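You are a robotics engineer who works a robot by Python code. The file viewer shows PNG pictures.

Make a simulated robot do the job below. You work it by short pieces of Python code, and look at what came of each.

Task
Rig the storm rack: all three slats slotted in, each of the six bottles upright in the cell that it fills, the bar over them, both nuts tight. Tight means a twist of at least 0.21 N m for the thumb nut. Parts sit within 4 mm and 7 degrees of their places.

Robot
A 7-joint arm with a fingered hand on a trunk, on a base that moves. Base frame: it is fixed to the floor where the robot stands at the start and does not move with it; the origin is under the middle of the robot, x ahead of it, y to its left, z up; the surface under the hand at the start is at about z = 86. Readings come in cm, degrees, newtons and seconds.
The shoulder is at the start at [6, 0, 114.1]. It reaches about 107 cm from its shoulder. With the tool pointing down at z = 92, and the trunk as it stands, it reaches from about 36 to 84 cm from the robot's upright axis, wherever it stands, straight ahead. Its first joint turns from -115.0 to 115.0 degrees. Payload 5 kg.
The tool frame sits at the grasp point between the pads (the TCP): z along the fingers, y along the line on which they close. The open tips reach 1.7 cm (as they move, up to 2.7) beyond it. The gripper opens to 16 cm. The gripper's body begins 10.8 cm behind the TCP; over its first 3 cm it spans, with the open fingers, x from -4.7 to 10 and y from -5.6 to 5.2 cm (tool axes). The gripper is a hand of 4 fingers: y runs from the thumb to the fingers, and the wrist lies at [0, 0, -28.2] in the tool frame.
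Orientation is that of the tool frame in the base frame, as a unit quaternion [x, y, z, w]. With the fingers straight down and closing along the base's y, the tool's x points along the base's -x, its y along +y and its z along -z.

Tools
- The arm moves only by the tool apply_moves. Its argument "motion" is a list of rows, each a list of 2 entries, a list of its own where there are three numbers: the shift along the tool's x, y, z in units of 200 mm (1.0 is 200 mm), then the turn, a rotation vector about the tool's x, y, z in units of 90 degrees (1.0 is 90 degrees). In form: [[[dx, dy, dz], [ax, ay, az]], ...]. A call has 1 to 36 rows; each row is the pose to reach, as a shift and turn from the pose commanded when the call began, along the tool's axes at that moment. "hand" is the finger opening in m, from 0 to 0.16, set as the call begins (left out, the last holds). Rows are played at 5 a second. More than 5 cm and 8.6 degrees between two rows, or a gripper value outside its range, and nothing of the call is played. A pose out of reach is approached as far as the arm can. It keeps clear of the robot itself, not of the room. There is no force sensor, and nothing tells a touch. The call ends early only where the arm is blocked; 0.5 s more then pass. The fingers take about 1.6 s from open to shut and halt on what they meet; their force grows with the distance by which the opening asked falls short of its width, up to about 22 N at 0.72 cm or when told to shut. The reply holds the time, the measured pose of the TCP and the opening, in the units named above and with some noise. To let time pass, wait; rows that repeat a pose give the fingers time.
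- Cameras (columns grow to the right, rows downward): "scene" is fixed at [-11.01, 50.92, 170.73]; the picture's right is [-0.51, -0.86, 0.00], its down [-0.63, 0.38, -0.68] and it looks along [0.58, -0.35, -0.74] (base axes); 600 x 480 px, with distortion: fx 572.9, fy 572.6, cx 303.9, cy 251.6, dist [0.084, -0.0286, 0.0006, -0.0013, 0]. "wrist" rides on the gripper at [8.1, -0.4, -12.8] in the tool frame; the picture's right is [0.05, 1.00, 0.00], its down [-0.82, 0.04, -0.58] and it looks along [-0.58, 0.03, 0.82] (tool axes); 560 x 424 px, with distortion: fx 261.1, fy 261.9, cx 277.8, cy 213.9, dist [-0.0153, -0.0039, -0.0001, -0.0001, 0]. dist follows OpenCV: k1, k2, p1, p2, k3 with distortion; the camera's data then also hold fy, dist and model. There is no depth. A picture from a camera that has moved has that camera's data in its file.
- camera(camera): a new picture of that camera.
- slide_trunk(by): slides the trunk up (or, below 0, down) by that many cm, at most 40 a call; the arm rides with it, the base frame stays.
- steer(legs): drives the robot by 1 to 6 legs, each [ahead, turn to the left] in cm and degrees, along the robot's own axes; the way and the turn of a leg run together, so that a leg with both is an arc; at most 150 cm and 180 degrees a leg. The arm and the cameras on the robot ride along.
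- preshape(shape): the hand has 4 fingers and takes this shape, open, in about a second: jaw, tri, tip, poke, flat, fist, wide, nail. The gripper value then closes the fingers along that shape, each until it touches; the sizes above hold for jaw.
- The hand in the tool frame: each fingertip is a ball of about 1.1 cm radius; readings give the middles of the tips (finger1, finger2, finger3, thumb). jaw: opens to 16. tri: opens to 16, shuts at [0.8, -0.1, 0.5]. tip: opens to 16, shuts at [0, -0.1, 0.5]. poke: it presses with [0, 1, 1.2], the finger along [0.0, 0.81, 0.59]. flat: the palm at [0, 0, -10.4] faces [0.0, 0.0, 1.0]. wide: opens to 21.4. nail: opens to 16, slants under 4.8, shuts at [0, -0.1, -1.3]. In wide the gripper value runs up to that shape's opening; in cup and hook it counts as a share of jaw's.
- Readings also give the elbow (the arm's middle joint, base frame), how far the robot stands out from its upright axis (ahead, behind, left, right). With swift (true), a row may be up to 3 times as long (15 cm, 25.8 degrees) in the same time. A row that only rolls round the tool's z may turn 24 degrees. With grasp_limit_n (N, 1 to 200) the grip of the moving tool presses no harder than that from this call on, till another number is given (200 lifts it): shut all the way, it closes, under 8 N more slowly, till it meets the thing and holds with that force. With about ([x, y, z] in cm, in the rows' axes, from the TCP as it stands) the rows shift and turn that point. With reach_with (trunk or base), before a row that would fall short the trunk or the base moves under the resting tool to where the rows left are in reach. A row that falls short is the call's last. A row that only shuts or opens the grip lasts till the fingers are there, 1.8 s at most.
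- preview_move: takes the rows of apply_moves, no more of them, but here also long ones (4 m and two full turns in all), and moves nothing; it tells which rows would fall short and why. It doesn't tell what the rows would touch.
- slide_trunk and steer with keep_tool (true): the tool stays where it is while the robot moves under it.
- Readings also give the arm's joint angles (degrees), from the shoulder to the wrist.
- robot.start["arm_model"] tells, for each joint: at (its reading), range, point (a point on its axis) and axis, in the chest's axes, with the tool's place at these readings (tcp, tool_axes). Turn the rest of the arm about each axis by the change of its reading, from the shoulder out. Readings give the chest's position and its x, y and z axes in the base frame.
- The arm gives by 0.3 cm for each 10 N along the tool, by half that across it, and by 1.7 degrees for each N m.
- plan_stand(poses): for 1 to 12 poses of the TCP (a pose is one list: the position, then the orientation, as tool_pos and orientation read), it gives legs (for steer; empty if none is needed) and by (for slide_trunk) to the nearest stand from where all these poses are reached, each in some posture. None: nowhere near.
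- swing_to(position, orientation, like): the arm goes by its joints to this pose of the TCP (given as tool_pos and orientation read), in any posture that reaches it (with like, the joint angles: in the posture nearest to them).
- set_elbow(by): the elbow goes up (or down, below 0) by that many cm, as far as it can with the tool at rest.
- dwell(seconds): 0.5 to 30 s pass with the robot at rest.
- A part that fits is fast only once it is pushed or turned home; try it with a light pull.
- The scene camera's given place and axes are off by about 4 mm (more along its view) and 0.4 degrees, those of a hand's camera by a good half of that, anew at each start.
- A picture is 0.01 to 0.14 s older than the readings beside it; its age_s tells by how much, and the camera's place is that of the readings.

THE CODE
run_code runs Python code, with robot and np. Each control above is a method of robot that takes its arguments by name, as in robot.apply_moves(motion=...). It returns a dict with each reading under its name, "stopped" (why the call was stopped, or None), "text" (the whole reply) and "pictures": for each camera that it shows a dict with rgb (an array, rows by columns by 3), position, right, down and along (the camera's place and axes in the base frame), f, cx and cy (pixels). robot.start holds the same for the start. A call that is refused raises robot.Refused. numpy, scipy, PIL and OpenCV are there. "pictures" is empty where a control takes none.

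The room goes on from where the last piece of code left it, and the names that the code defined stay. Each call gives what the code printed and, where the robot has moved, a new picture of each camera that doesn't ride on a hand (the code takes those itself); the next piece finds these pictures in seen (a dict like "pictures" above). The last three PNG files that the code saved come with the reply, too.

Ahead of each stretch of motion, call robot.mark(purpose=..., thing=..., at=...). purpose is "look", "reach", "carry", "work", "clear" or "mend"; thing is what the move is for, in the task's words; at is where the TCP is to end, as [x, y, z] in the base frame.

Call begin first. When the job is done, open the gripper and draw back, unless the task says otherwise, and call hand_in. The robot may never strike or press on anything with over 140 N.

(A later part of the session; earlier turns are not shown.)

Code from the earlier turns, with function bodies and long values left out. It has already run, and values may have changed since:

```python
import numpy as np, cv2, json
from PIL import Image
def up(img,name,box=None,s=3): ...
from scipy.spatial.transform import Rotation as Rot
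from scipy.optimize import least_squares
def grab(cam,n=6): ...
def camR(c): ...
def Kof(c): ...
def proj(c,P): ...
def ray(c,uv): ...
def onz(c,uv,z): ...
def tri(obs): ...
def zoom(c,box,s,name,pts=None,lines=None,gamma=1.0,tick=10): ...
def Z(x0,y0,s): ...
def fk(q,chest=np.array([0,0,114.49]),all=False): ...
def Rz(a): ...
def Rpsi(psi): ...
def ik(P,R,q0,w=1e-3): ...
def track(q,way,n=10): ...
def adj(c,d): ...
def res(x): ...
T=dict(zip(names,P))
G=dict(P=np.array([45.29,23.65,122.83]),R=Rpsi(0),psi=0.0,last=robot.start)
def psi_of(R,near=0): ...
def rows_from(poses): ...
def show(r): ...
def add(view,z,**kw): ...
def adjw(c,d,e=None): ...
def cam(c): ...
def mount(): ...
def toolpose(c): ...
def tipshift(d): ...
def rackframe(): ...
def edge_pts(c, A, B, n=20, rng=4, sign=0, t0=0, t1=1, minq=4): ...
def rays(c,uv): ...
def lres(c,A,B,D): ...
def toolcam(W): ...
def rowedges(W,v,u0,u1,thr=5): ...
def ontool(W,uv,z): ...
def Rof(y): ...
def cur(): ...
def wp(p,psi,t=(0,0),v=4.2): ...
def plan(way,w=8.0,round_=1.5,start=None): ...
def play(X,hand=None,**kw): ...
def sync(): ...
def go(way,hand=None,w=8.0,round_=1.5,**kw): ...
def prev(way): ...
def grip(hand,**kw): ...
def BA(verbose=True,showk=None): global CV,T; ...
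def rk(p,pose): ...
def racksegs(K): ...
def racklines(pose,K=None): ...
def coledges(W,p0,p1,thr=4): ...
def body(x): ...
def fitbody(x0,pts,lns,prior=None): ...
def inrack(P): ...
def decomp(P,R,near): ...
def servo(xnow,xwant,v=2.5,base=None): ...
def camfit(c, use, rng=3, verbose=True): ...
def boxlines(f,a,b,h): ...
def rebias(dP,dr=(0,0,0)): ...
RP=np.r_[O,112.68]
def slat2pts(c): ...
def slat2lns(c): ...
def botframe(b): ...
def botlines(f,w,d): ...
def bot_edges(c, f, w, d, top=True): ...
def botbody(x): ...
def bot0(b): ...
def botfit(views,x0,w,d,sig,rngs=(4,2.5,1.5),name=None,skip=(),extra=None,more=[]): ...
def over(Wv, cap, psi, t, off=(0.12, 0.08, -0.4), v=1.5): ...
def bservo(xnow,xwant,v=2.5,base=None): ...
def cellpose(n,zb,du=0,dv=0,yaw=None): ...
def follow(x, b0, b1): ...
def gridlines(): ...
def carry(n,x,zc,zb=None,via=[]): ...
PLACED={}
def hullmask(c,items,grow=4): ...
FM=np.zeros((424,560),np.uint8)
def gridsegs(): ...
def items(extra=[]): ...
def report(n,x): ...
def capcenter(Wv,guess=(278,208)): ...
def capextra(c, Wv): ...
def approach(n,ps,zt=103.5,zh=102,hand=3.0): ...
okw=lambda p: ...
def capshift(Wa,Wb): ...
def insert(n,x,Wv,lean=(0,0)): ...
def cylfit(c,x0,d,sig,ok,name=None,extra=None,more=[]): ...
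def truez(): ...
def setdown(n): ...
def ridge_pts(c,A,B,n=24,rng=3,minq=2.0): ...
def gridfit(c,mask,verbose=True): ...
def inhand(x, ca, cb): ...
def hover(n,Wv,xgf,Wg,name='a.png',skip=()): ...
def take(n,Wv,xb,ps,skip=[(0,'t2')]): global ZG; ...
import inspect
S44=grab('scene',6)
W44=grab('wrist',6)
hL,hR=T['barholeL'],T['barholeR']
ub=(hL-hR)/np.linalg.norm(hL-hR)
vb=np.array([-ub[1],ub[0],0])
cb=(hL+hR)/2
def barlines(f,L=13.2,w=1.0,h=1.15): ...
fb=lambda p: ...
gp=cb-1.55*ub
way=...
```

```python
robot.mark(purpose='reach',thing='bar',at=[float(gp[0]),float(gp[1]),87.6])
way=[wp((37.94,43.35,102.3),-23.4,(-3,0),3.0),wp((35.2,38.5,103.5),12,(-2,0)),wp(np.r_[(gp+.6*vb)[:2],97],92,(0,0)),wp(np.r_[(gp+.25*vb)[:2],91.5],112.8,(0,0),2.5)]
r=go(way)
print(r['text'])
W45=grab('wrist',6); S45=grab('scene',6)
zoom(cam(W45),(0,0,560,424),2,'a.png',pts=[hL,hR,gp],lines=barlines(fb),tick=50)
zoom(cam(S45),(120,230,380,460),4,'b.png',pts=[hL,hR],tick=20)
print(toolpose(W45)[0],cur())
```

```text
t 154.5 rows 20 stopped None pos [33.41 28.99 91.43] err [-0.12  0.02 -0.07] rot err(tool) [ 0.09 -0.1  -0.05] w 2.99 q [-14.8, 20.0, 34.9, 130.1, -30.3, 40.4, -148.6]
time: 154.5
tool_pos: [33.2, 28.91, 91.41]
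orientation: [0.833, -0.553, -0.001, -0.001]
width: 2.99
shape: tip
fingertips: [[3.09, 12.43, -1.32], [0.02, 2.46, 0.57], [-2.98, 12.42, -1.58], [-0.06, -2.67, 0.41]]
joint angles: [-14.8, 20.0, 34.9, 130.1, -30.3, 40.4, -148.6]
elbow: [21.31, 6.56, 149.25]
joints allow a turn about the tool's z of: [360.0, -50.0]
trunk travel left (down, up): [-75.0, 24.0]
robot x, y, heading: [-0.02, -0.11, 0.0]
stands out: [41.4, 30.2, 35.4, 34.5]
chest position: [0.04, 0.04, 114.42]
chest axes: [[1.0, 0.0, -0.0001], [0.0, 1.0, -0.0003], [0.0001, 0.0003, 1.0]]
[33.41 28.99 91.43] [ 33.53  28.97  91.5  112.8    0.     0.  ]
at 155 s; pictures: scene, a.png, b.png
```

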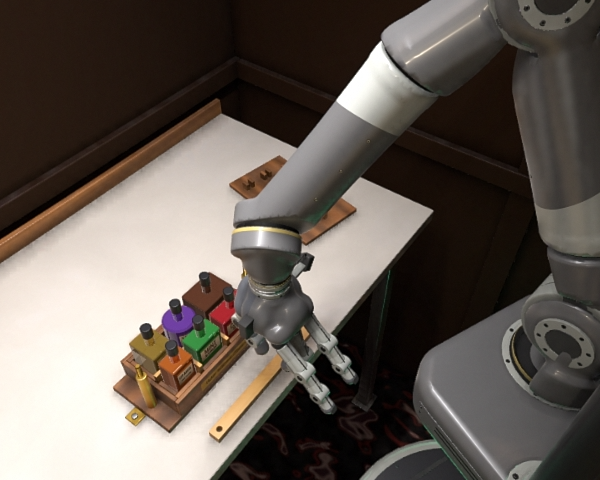

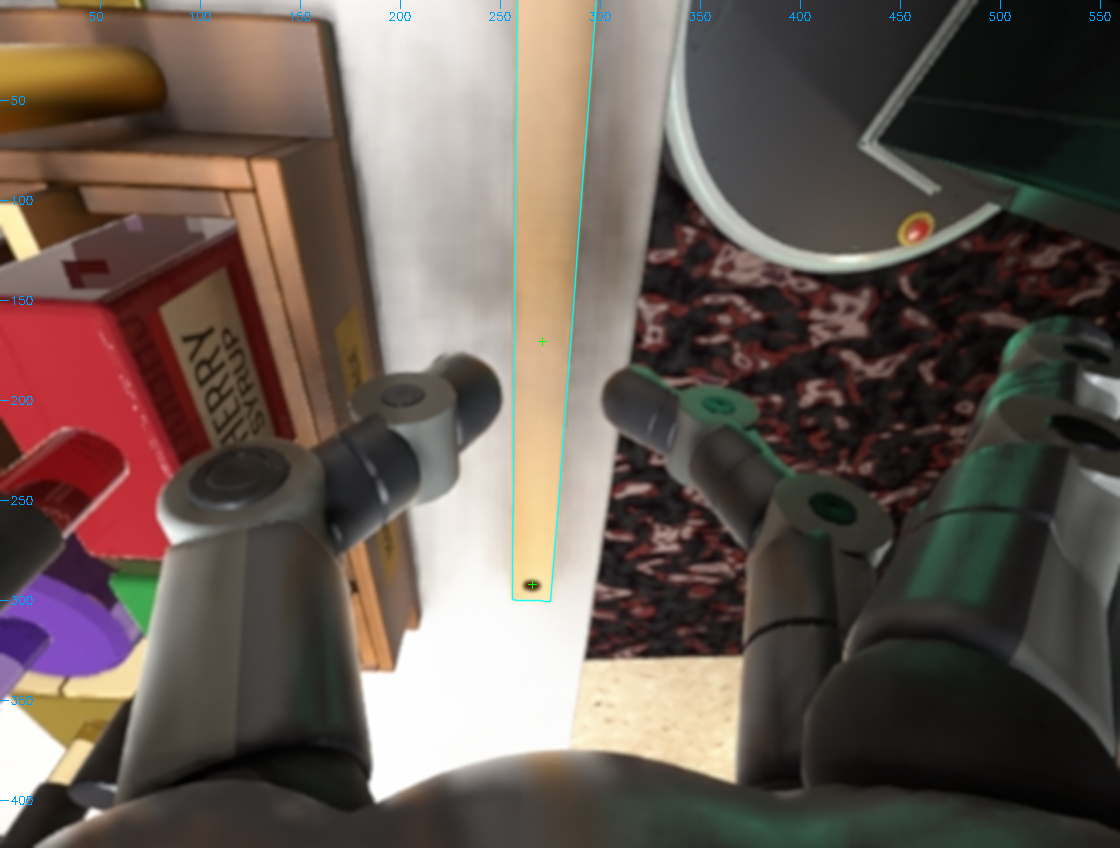

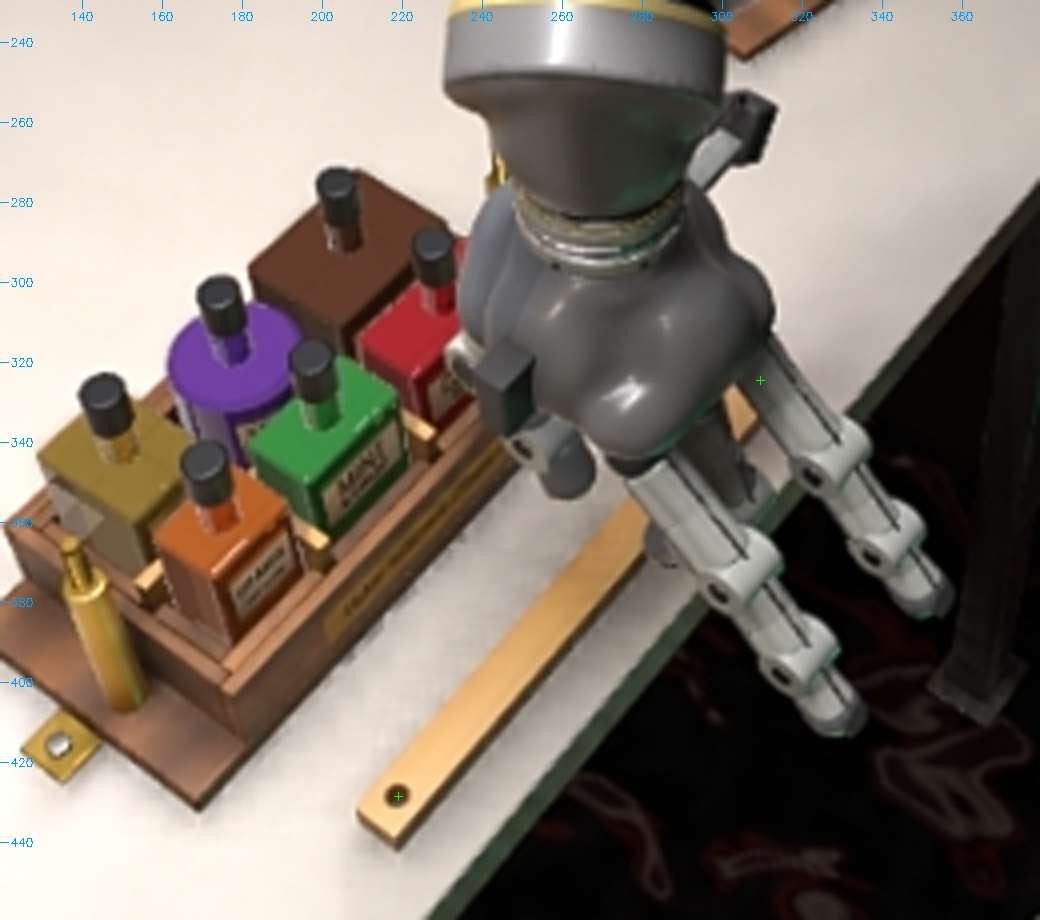

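```python
Pt,Rt=toolpose(W45); bias=Pt-G['P']; print(bias)
tg=gp+.04*vb-bias
r=go([wp(np.r_[(tg+.12*vb)[:2],89.2],112.8,(0,0),1.6),wp(np.r_[tg[:2],87.55-bias[2]],112.8,(0,0),.8)],hand=2.65)
print(r['fingertips'],r['tool_pos'])
W46=grab('wrist',6)
zoom(cam(W46),(60,60,460,360),3,'a.png',pts=[hL,hR,gp],lines=barlines(fb),tick=20)
print(toolpose(W46)[0],cur())
```

```text
[-0.12  0.02 -0.07]
t 156.0 rows 5 stopped None pos [33.7  29.12 87.81] err [-0.15  0.08  0.19] rot err(tool) [ 0.62 -0.15  0.14] w 2.68 q [-18.5, 24.9, 30.8, 130.5, -34.8, 34.5, -141.8]
[[2.97, 12.19, -1.19], [-0.07, 2.4, 0.57], [-2.98, 12.52, -1.46], [-0.03, -2.49, 0.42]] [33.72, 29.08, 87.86]
[33.7  29.12 87.81] [ 33.85  29.04  87.62 112.8    0.     0.  ]
at 156 s; pictures: scene, a.png
```

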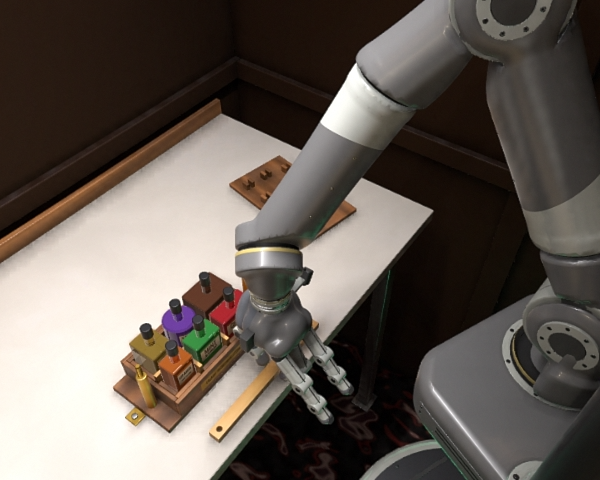

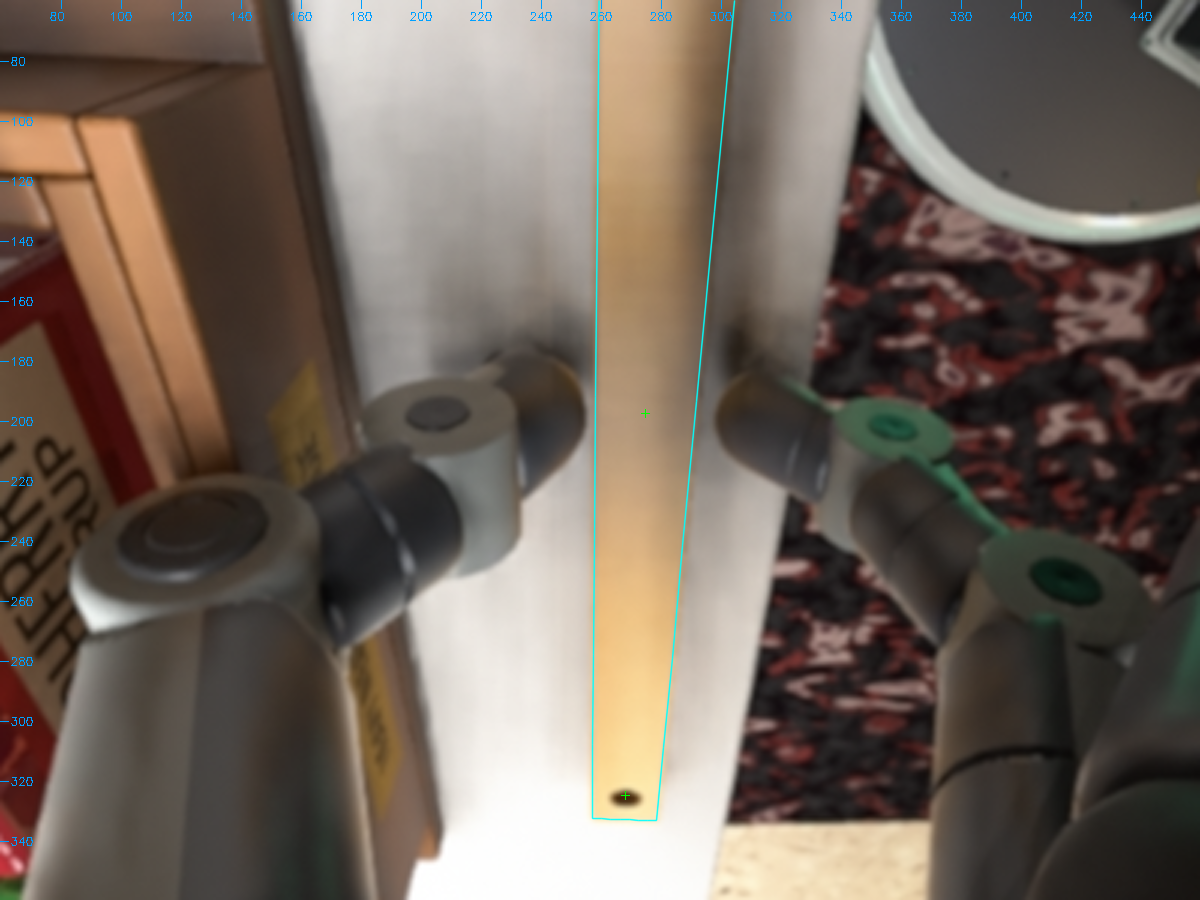

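```python
r=grip(0,grasp_limit_n=200); print(r['fingertips'],r['tool_pos'],r['width'])
W47=grab('wrist',4)
robot.mark(purpose='carry',thing='bar',at=[float(x) for x in rk((-1.55,1.05,6.4),RP)])
c0=cur()
r=go([wp(c0[:3]+[0,0,.5],112.8,(0,0),.5),wp(np.r_[(c0[:3]+.1*vb)[:2],c0[2]+1.6],112.8,(0,0),.8)])
print(r['fingertips'],r['tool_pos'],r['width'])
W48=grab('wrist',6); S48=grab('scene',8)
zoom(cam(W47),(160,0,400,360),3,'a.png',pts=[hL,hR,gp],lines=barlines(fb),tick=20)
zoom(cam(W48),(160,0,400,360),3,'b.png',pts=[hL,hR,gp],lines=barlines(fb),tick=20)
zoom(cam(S48),(190,290,360,460),6,'c.png',pts=[hL,hR],lines=barlines(fb))
print(toolpose(W47)[0],toolpose(W48)[0],cur())
```

```text
t 156.9 rows 1 stopped None pos [34.01 29.08 87.81] err [0.16 0.04 0.19] rot err(tool) [ 0.47 -0.14  0.22] w 1.88 q [-18.3, 25.1, 30.9, 130.1, -34.8, 34.8, -142.2]
[[3.05, 11.95, -1.0], [-0.02, 1.96, 0.62], [-2.99, 12.08, -1.17], [0.01, -1.87, 0.3]] [33.89, 29.06, 87.78] 1.88
t 158.1 rows 4 stopped None pos [33.73 28.88 89.1 ] err [-0.02 -0.12 -0.11] rot err(tool) [ 0.1  -0.11  0.06] w 1.93 q [-16.5, 23.4, 32.7, 130.0, -33.2, 37.2, -144.8]
[[2.98, 10.31, 0.21], [-0.04, 1.88, 0.41], [-3.02, 9.94, 0.24], [-0.03, -1.83, 0.37]] [33.74, 28.87, 89.13] 1.93
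[34.01 29.08 87.81] [33.73 28.88 89.1 ] [ 33.76  29.    89.22 112.8    0.     0.  ]
at 158 s; pictures: scene, a.png, b.png, c.png
```

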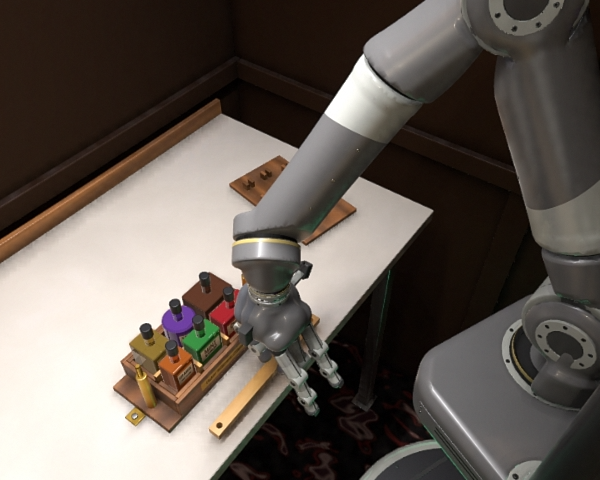

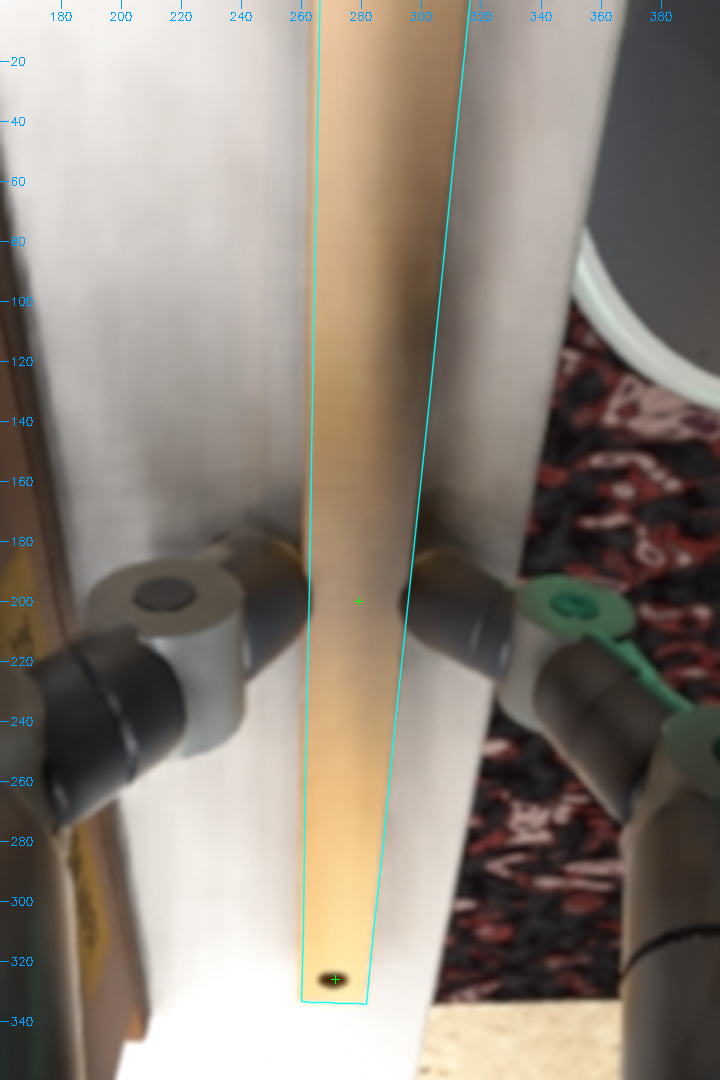

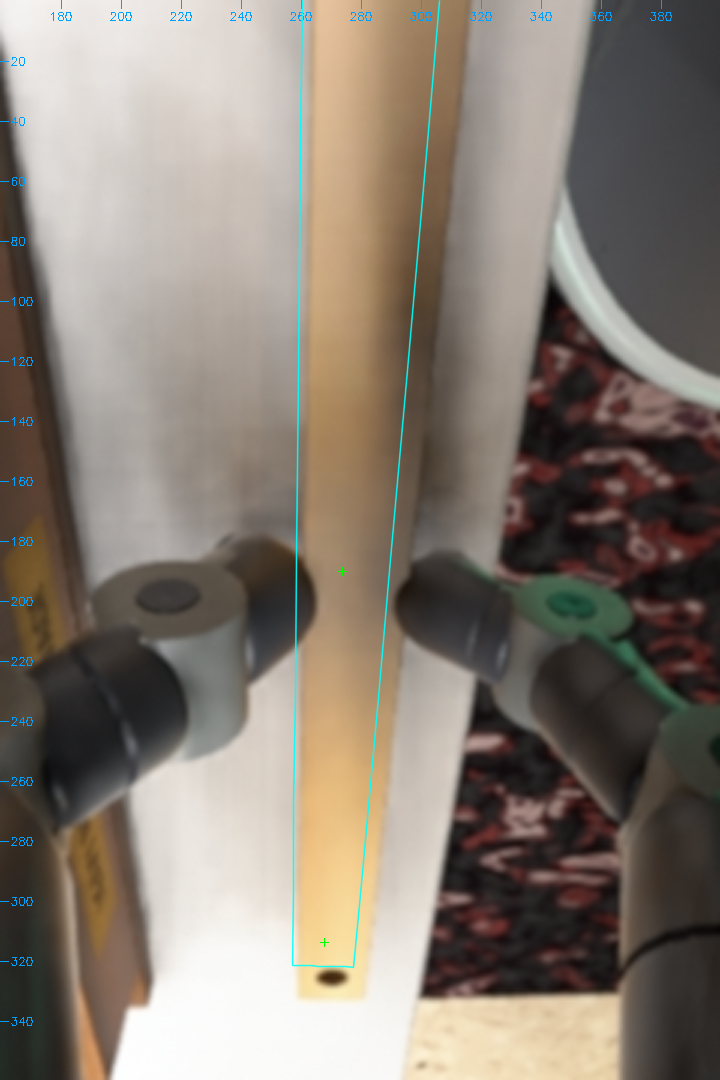

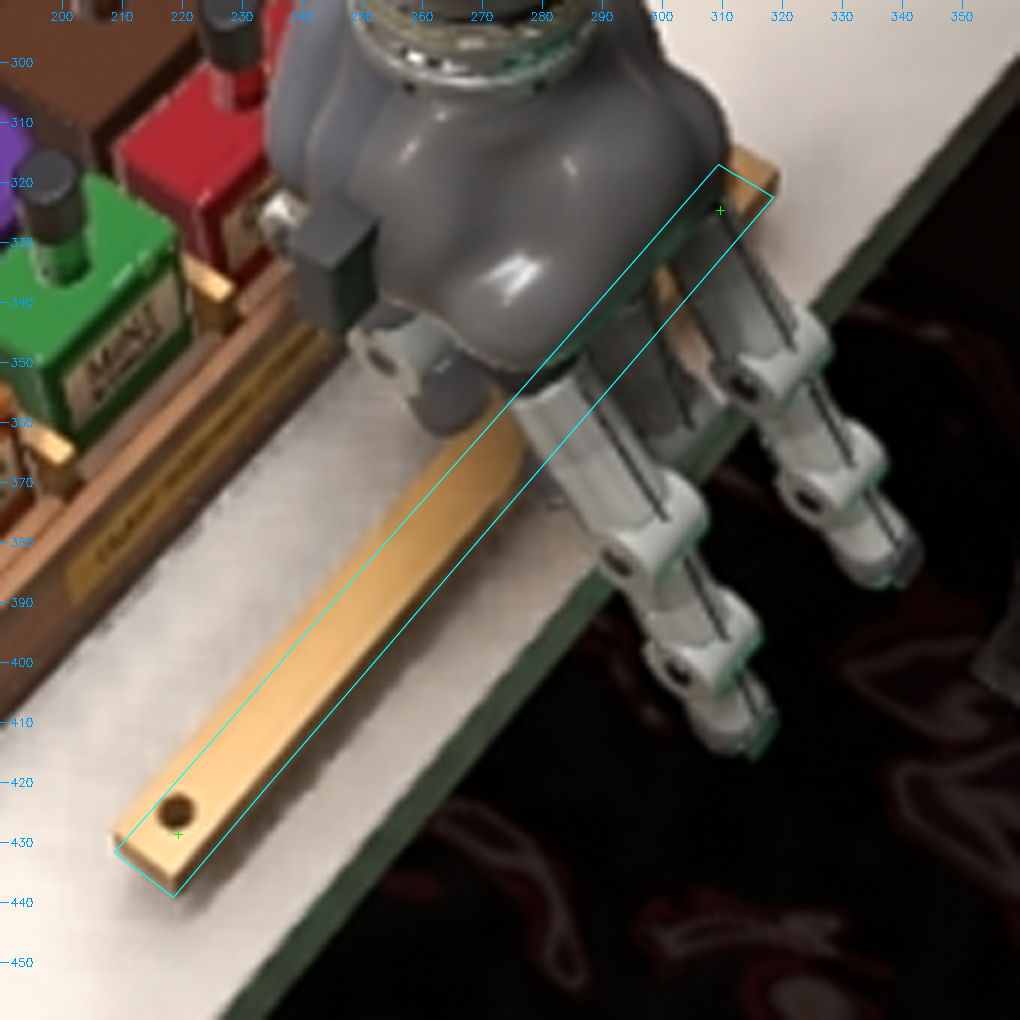

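```python
print(PLACED)
zoom(W48,(240,290,300,345),14,'a.png',tick=5)
zoom(W47,(240,290,300,345),14,'b.png',tick=5)
```

```text
{'coffee': array([ 47.63,  33.67,  99.5 , 112.68,   0.  ,   0.  ]), 'vanilla': array([ 42.69,  45.49,  99.5 , 112.68,   0.  ,   0.  ]), 'violet': array([ 44.9 ,  40.21,  99.5 , 112.68,   0.  ,   0.  ]), 'cherry': array([ 42.76,  31.64,  99.5 , 112.68,   0.  ,   0.  ]), 'mint': array([ 40.02,  38.18,  99.5 , 112.68,   0.  ,   0.  ]), 'orange': array([ 37.82,  43.46,  99.5 , 112.68,   0.  ,   0.  ])}
at 158 s; pictures: a.png, b.png
```

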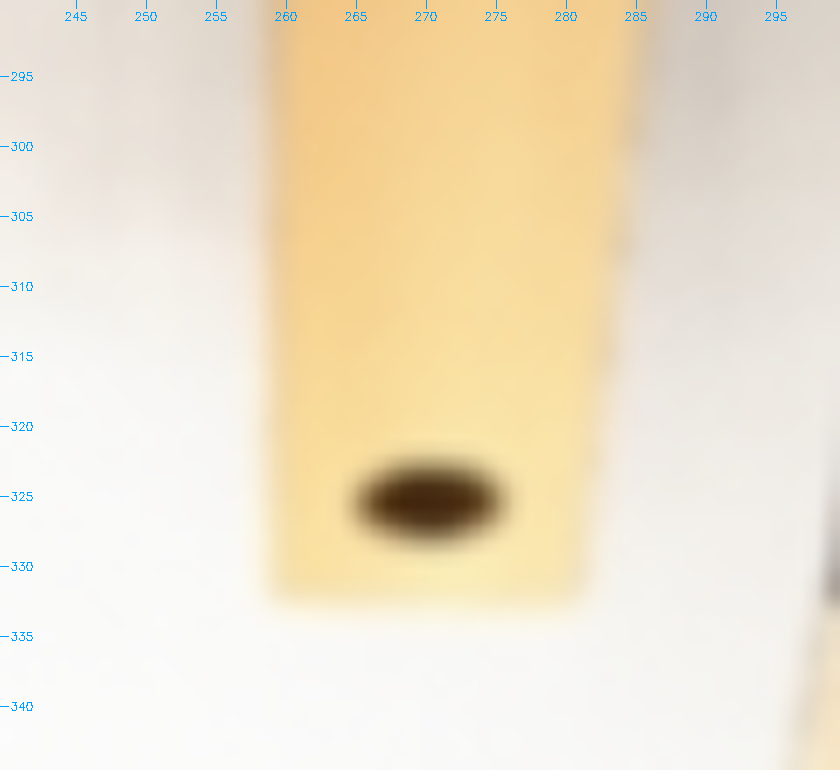

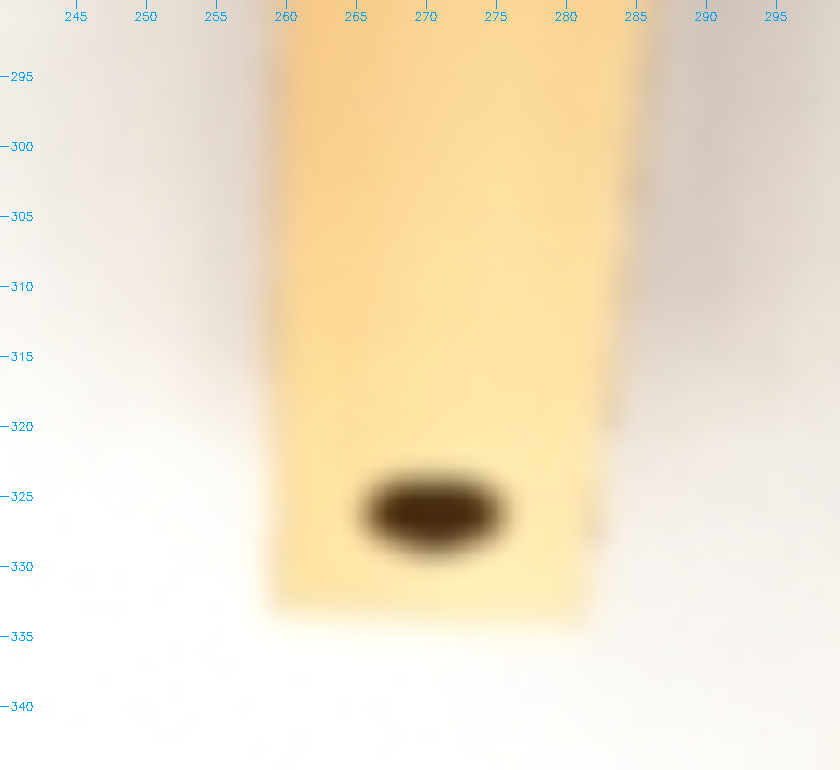

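```python
def blob(W,uv,r=8,dark=True):
    x0,y0=int(round(uv[0])),int(round(uv[1])); im=W['rgb'][y0-r:y0+r+1,x0-r:x0+r+1].astype(float)[...,:2].mean(2)
    lo=im.min(); ring=np.r_[im[0],im[-1],im[:,0],im[:,-1]]; hi=np.percentile(im,60)
    w=np.clip((hi-im)/(hi-lo)*2.5-.75,0,1)
    from scipy.ndimage import label
    lab,n=label(w>0); k=lab[np.unravel_index(im.argmin(),im.shape)]; w=w*(lab==k)
    yy,xx=np.mgrid[-r:r+1,-r:r+1]; return np.array([x0+(w*xx).sum()/w.sum(),y0+(w*yy).sum()/w.sum()]),w.sum()
BW=1.0;BL=13.2;BH=11.9
def barfit(x0,Wc,Sc=None,sR=False,prior=None,hole=True,sL=True):
    x=np.array(x0,float)
    for rng in (3,2):
        f=body(x)[0]; pts=[];lns=[]
        if hole:
            uv,a=blob(Wc,proj(Wc,f((BH,0,0)))[0]); pts.append((Wc,(BH,0,0),uv,.15))
        for s in(-1,1):
            for a,b in((-9,-3.2),(2.5,12.8)):
                A,B=(a,s*BW,0),(b,s*BW,0); uv=edge_pts(Wc,f(A),f(B),16,rng,0,minq=3)
                if len(uv): lns.append((Wc,A,B,uv,1.0))
        A,B=(BL,-.75,0),(BL,.75,0); uv=edge_pts(Wc,f(A),f(B),6,rng,0,minq=3)
        if len(uv): lns.append((Wc,A,B,uv,.3))
        if Sc is not None:
            for s in ([1] if sL else [])+([-1] if sR else []):
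                uv,a=blob(Sc,proj(Sc,f((s*BH,0,0)))[0],4); pts.append((Sc,(s*BH,0,0),uv,.2))
        x=fitbody(x,pts,lns,prior)
    return x
x47=barfit([-3.07,12.46,-3.84,.1,0,0],cam(W47),prior=lambda x:np.r_[(x[2]+3.84)/.02,x[4]/.05])
x48=barfit(x47+[0,.25,1.25,0,0,0],cam(W48),cam(S48))
def intool(x,W):
    _,R1,t1=body(x); Pt,Rt=toolpose(W); return Rt.T@(t1-Pt),Rt.T@R1
for x,W in((x47,W47),(x48,W48)):
    p,R=intool(x,W); print(p,Rot.from_matrix(np.diag([-1,1,-1])@R).as_euler('ZYX',degrees=True))
```

```text
fit [-3.07 12.4  -3.82  0.03  0.01  0.7 ] sd [0.07 0.01 0.04 0.06 0.05 1.82] res [-0.5 -0.7  1.6  1.5  0.1  1.4  1.5  0.2  0.2  0.2  1.4  1.3  1.4  0.2  0.3  0.5  0.9  1.   1.4  1.2  1.1  0.9  0.9  1.   0.7  0.7  1.   1.1  1.
  1.1  0.8  0.6  0.5  0.6 -1.2 -1.  -1.1 -1.4 -1.9 -1.2 -1.  -1.  -1.2 -1.4 -1.4  0.5 -0.  -0.3 -0.5 -0.4 -1.  -1.4 -0.7 -0.1 -0.2 -0.4 -0.1 -0.2
 -0.3 -0.3 -0.3 -0.6 -1.4 -0.8 -1.2 -0.6 -0.4 -0.3 -0.2  0.1 -0.2 -0.6  1.2  0.1]
fit [-3.08 12.4  -3.81  0.03  0.01  0.88] sd [0.07 0.01 0.04 0.06 0.05 1.82] res [-0.4 -0.7  1.7  1.6  0.1  1.5  1.6  0.2  0.2  0.2  1.4  1.3  1.4  0.2  0.3  0.5  0.9  1.   1.4  1.2  1.1  0.9  0.9  1.   0.8  0.8  1.   1.1  1.
  1.1  0.8  0.6  0.5  0.6 -1.2 -1.  -1.1 -1.3 -1.6 -1.2 -1.1 -1.  -1.3 -1.4 -1.4  0.5 -0.  -0.3 -0.5 -0.4 -1.1 -1.4 -0.8 -0.1 -0.1 -0.4 -0.2 -0.2
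 -0.3 -0.4 -0.3 -0.7 -1.3 -0.8 -1.2 -0.6 -0.3 -0.3 -0.3  0.  -0.2 -0.6  1.3  0.1]
fit [-3.21 12.71 -2.05  0.2   2.43 -0.02] sd [0.03 0.01 0.08 0.05 0.36 1.6 ] res [-0.4  0.7  7.   0.4  0.3  0.3  0.2  0.4  0.2  0.3 -1.1  0.2  0.1  0.1 -1.1 -0.8 -0.8 -0.6 -0.1 -0.1  0.6  0.4  0.6  0.4  0.6  0.7  0.8  0.9  0.7
  0.7  0.7  0.6  0.5  0.5  0.3  0.3 -0.  -0.1  0.  -0.1 -0.2 -0.2 -0.2 -0.2  0.8  0.5  0.5  0.6  1.  -0.7 -0.6 -0.9 -0.7 -0.4 -0.6 -0.8 -0.3 -0.3
 -0.5 -0.8 -0.6 -1.  -0.6 -0.7 -0.6 -0.5  0.   0.3  0.2 -0.1  0.2 -0. ]
fit [-3.2  12.71 -2.    0.2   2.63 -0.06] sd [0.03 0.01 0.08 0.05 0.36 1.62] res [-0.4  0.8  7.   0.4  0.2  0.2  0.1  0.3  0.2  0.2  0.3  0.1  0.1 -0.  -1.  -0.9 -0.9 -0.3 -0.  -0.6  0.5  0.4  0.6  0.3  0.7  0.8  0.9  0.9  0.6
  0.7  0.7  0.5  0.5  0.5  0.4  0.3  0.1 -0.1  0.1 -0.  -0.4 -0.2 -0.1 -0.2 -1.2  0.8  0.7  0.7  1.   1.2 -0.6 -0.6 -0.9 -0.9 -0.5 -0.4 -0.6 -0.2
 -0.4 -0.4 -0.9 -0.6 -0.9 -0.6 -0.8 -0.6 -0.7  0.1  0.4  0.2 -0.1  0.3 -0. ]
[-1.64  0.18  0.59] [0.14 0.15 1.35]
[-1.59  0.15  0.07] [0.15 2.74 0.04]
at 158 s; pictures: none, as the robot has not moved
```

```python
c0=cur(); print(inrack(c0[:3]))
u0=inrack(c0[:3])[0]
way=[wp(rk((u0,12.5,8.6),RP),112.8,(0,0),2.6),wp(rk((u0+.1,10.5,11.2),RP),112.8,(0,0),2.6),wp(rk((u0+.4,3.4,11.2),RP),112.7,(0,0),2.4)]
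X=plan(way,round_=2); print(np.array([inrack(x[:3]) for x in X]))
prev(way)
```

```text
[-4.69 12.49 -1.82]
[[-4.69 12.49 -1.25]
 [-4.69 12.49  0.43]
 [-4.69 12.5   2.84]
 [-4.69 12.5   5.26]
 [-4.68 12.33  7.62]
 [-4.64 11.49  9.71]
 [-4.56  9.79 10.9 ]
 [-4.47  7.68 11.2 ]
 [-4.38  5.46 11.2 ]
 [-4.31  3.92 11.2 ]
 [-4.29  3.4  11.2 ]]
every row is in reach
fingertips at the last pose, as now bent (base frame): [[33.6, 26.1, 102.0], [40.2, 32.1, 101.7], [31.6, 31.8, 101.9], [43.7, 33.6, 101.9]]
at 158 s; pictures: scene
```

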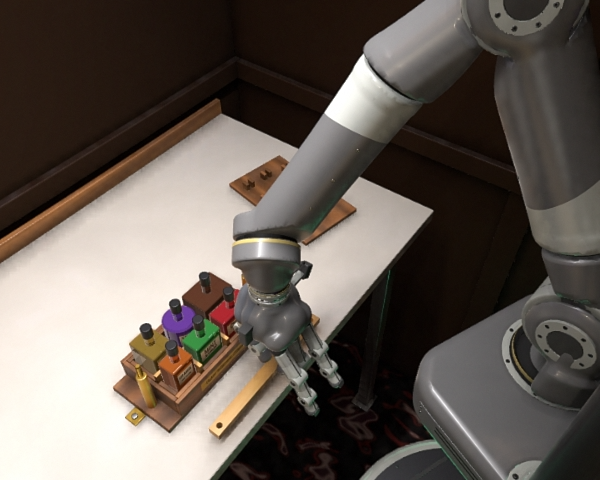

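```python
r=play(X); print(r['fingertips'])
W49=grab('wrist',8); S49=grab('scene',10)
xb=np.r_[inrack(toolpose(W49)[0])+[1.6,.15,-.6],.15,0,0]
sp=[T['studL'],T['studR'],T['shL'],T['shR']]
zoom(cam(W49),(0,0,560,424),2,'a.png',pts=sp,lines=barlines(body(xb)[0]),tick=50)
zoom(cam(S49),(100,200,300,420),5,'b.png',pts=sp,lines=barlines(body(xb)[0]),tick=20)
```

```text
t 160.6 rows 11 stopped None pos [ 41.95  32.94 102.1 ] err [-0.04  0.06 -0.14] rot err(tool) [-0.1  -0.06  0.01] w 1.93 q [-11.9, 19.8, 35.9, 110.0, -31.3, 63.9, -165.6]
[[2.98, 10.31, 0.21], [-0.04, 1.88, 0.41], [-3.02, 9.94, 0.24], [-0.03, -1.83, 0.37]]
at 161 s; pictures: scene, a.png, b.png
```

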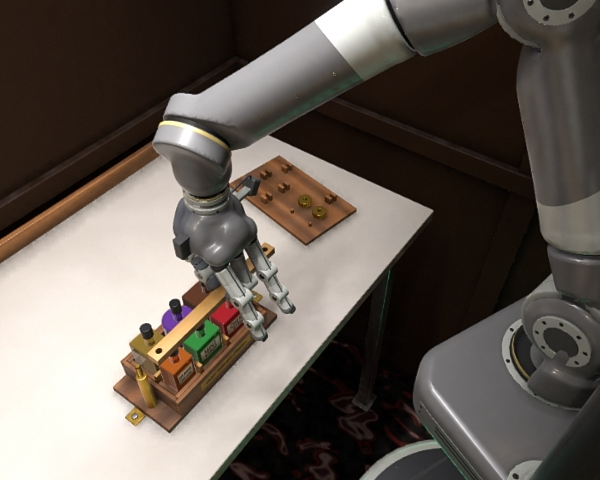

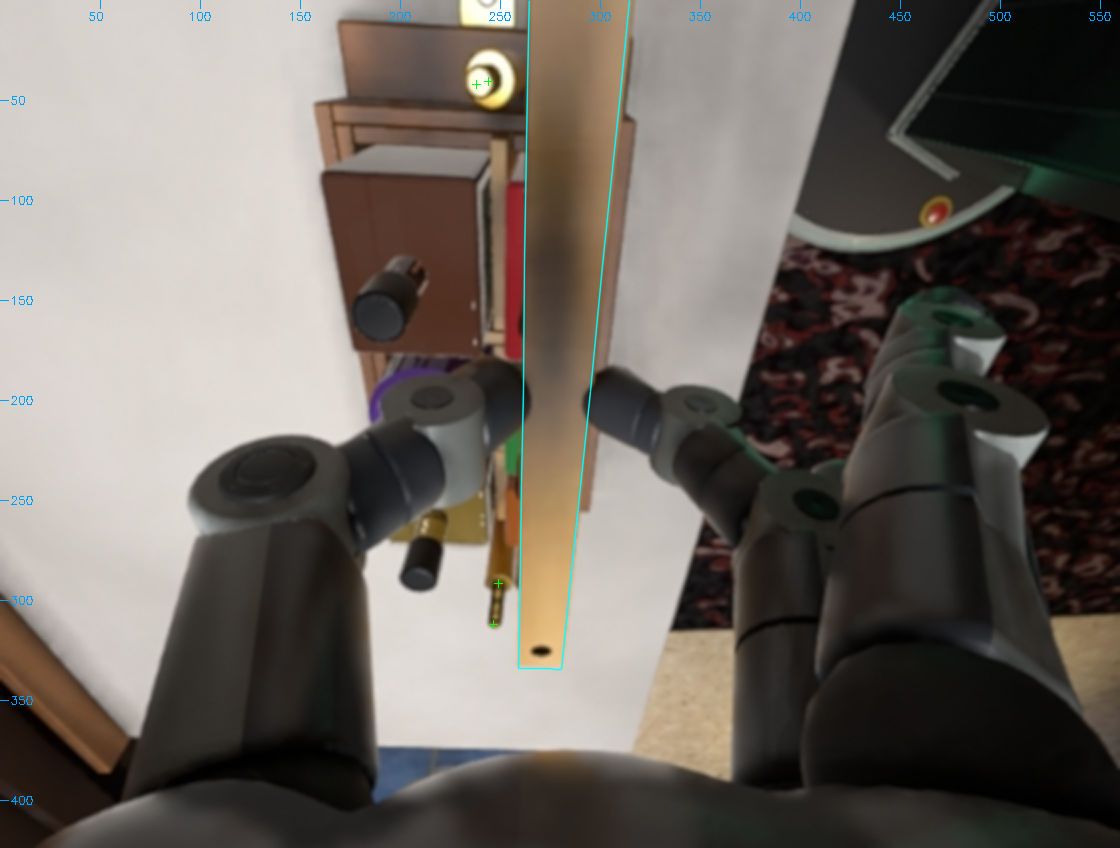

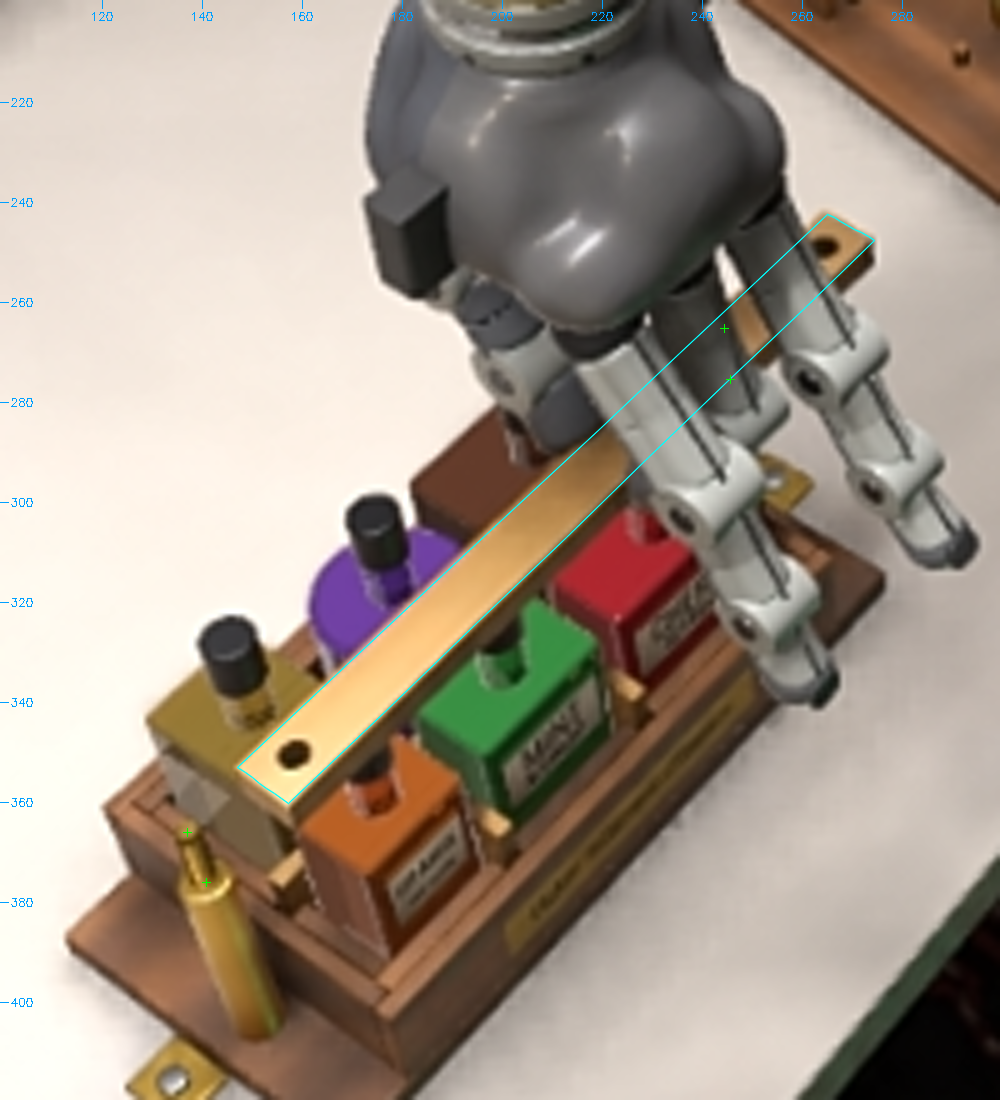

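```python
zoom(cam(W49),(220,10,280,70),14,'a.png',pts=sp,tick=5)
zoom(cam(W49),(230,275,295,340),14,'b.png',pts=sp,tick=5)
zoom(cam(S49),(125,335,175,385),16,'c.png',pts=sp,tick=5)
print(proj(cam(W49),sp),proj(cam(S49),sp))
```

```text
[[246.09 311.57]
 [237.79  41.52]
 [248.53 291.08]
 [243.56  40.33]] [[137.08 366.05]
 [244.44 265.16]
 [140.73 375.96]
 [245.63 275.39]]
at 161 s; pictures: a.png, b.png, c.png
```

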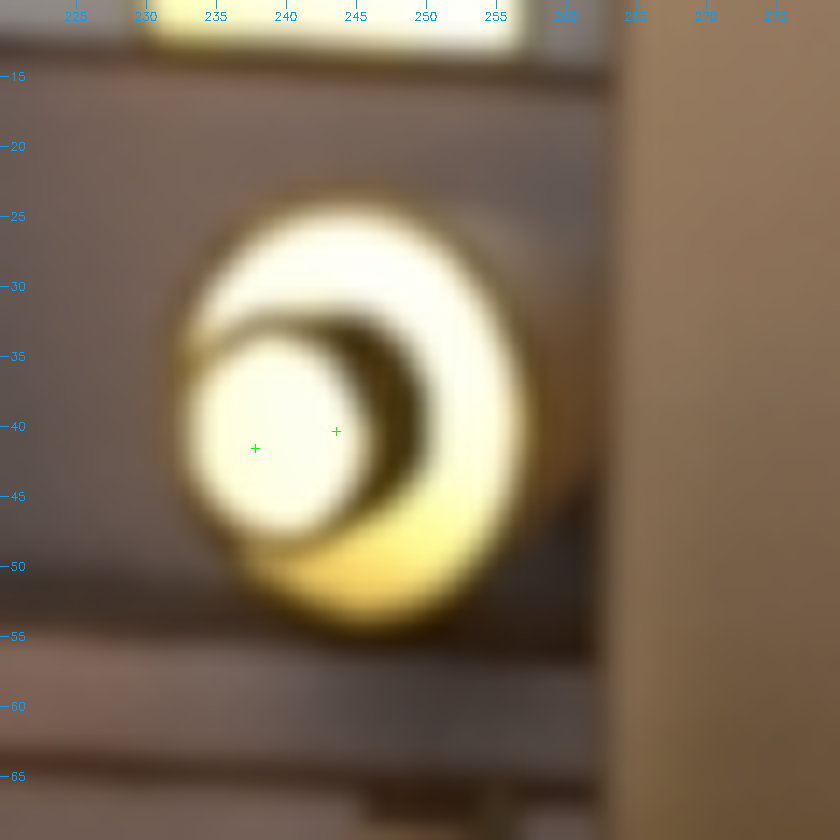

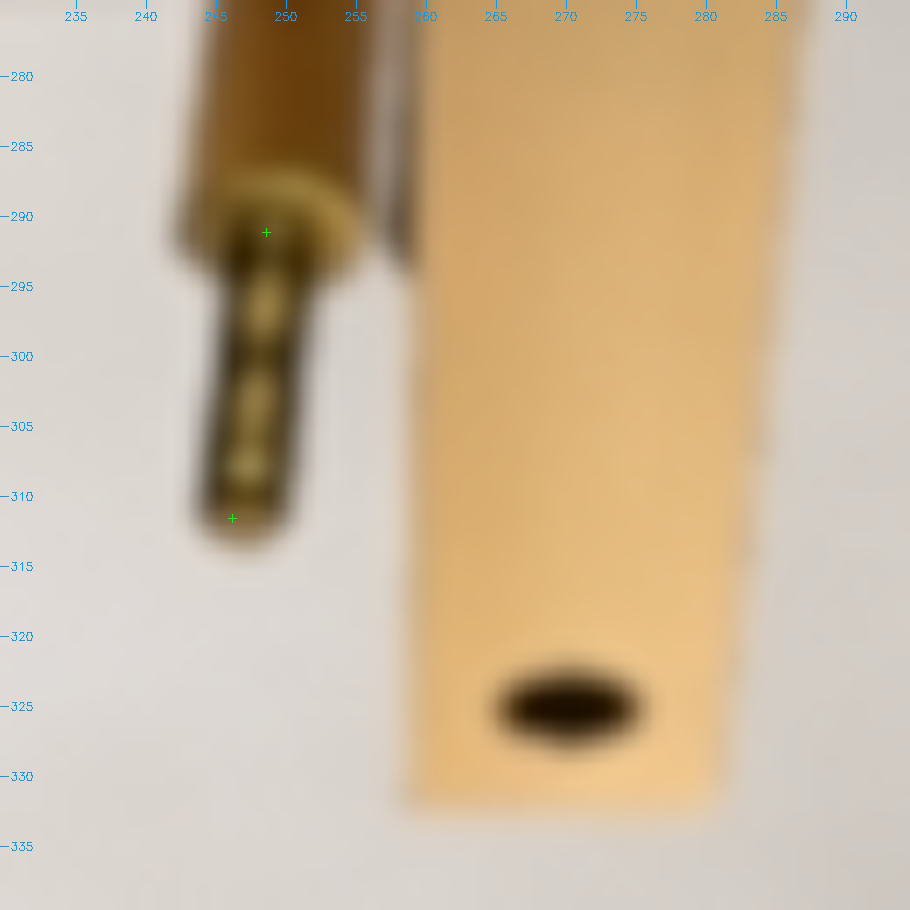

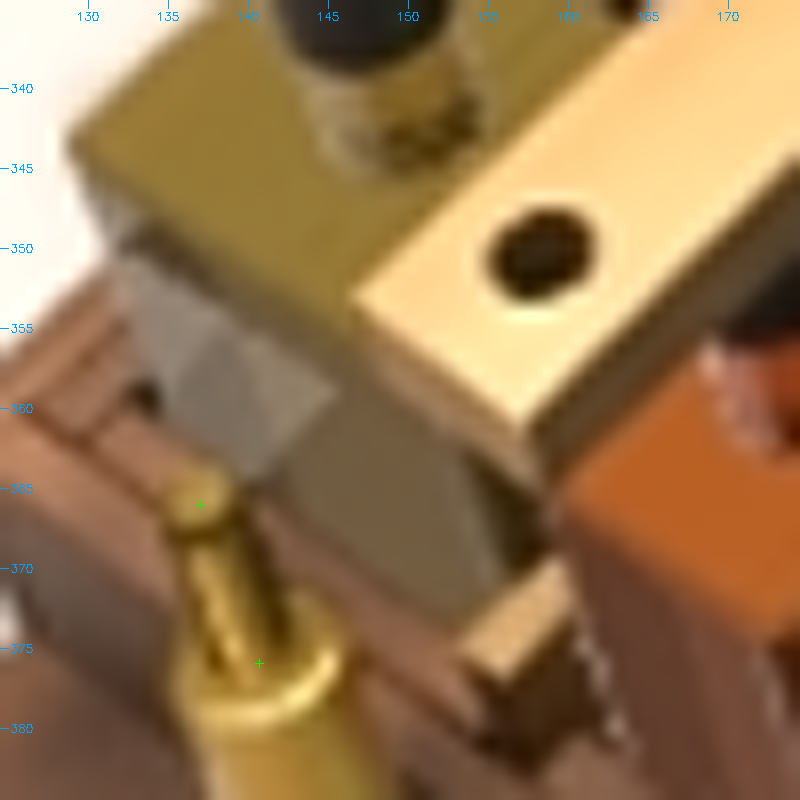

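```python
def barmask(c,x):
    f=body(x)[0]; m=np.zeros(c['rgb'].shape[:2],np.uint8)
    P=f([(a,b,z) for a in(-11,13.2) for b in(-1,1) for z in(0,-1.15)])
    cv2.fillConvexPoly(m,cv2.convexHull(proj(c,P).round().astype(np.int32)),1)
    return cv2.dilate(m,np.ones((9,9),np.uint8))
def fingermask(W):
    return FM
c=cam(W49)
Image.fromarray(np.where((FM|hullmask(c,items())|barmask(c,xb))[...,None]>0,W49['rgb']//3,W49['rgb'])).resize((1120,848)).save('a.png')
obs=[(T['studR'],(239.3,40.6)),(T['shR'],(244.7,39.6)),(T['studL'],(246.95,311.4)),(T['shL'],(248.9,291.2))]
def camfit(c,obs,w=.25):
    s=least_squares(lambda x:np.concatenate([x[:3]/.1,x[3:]/.08]+[(proj(adj(c,x),P)[0]-uv)/w for P,uv in obs]),np.zeros(6))
    print('camfit',s.x,(s.fun[6:]*w).round(2)); return adj(c,s.x)
c49=camfit(c,obs)
c49g=gridfit(c,FM|hullmask(c,items())|barmask(c,xb))
print(proj(c49g,[o[0] for o in obs]))
for k in ['studR','shR','studL','shL']: print(k,inrack(T[k]))
for P,uv in obs: print(inrack(onz(c49g,uv,P[2])),inrack(onz(c,uv,P[2])))
zoom(cam(S49),(250,232,282,264),25,'b.png',pts=body(xb)[0]([(-BH,0,0),(-BL,1,0),(-BL,-1,0)]),tick=5)
```

```text
camfit [ 0.05  0.07 -0.02 -0.01 -0.    0.01] [-0.11  0.04  0.08 -0.02 -0.2   0.13  0.25 -0.18]
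grid [ 0.02  0.02  0.01  0.   -0.   -0.01  0.    0.    0.  ] sF:1 -0.1/0.0 | sR:19 0.0/0.1
[[238.33  41.39]
 [244.03  40.22]
 [246.38 311.45]
 [248.8  290.97]]
studR [-11.92   1.03   7.28]
shR [-11.9    1.06   4.65]
studL [11.89  1.07  7.31]
shL [11.93  1.09  4.64]
[-11.96   1.09   7.28] [-11.97   1.12   7.28]
[-11.94   1.1    4.65] [-11.95   1.13   4.65]
[11.88  1.13  7.31] [11.85  1.16  7.31]
[11.97  1.1   4.64] [11.95  1.13  4.64]
at 161 s; pictures: a.png, b.png
```

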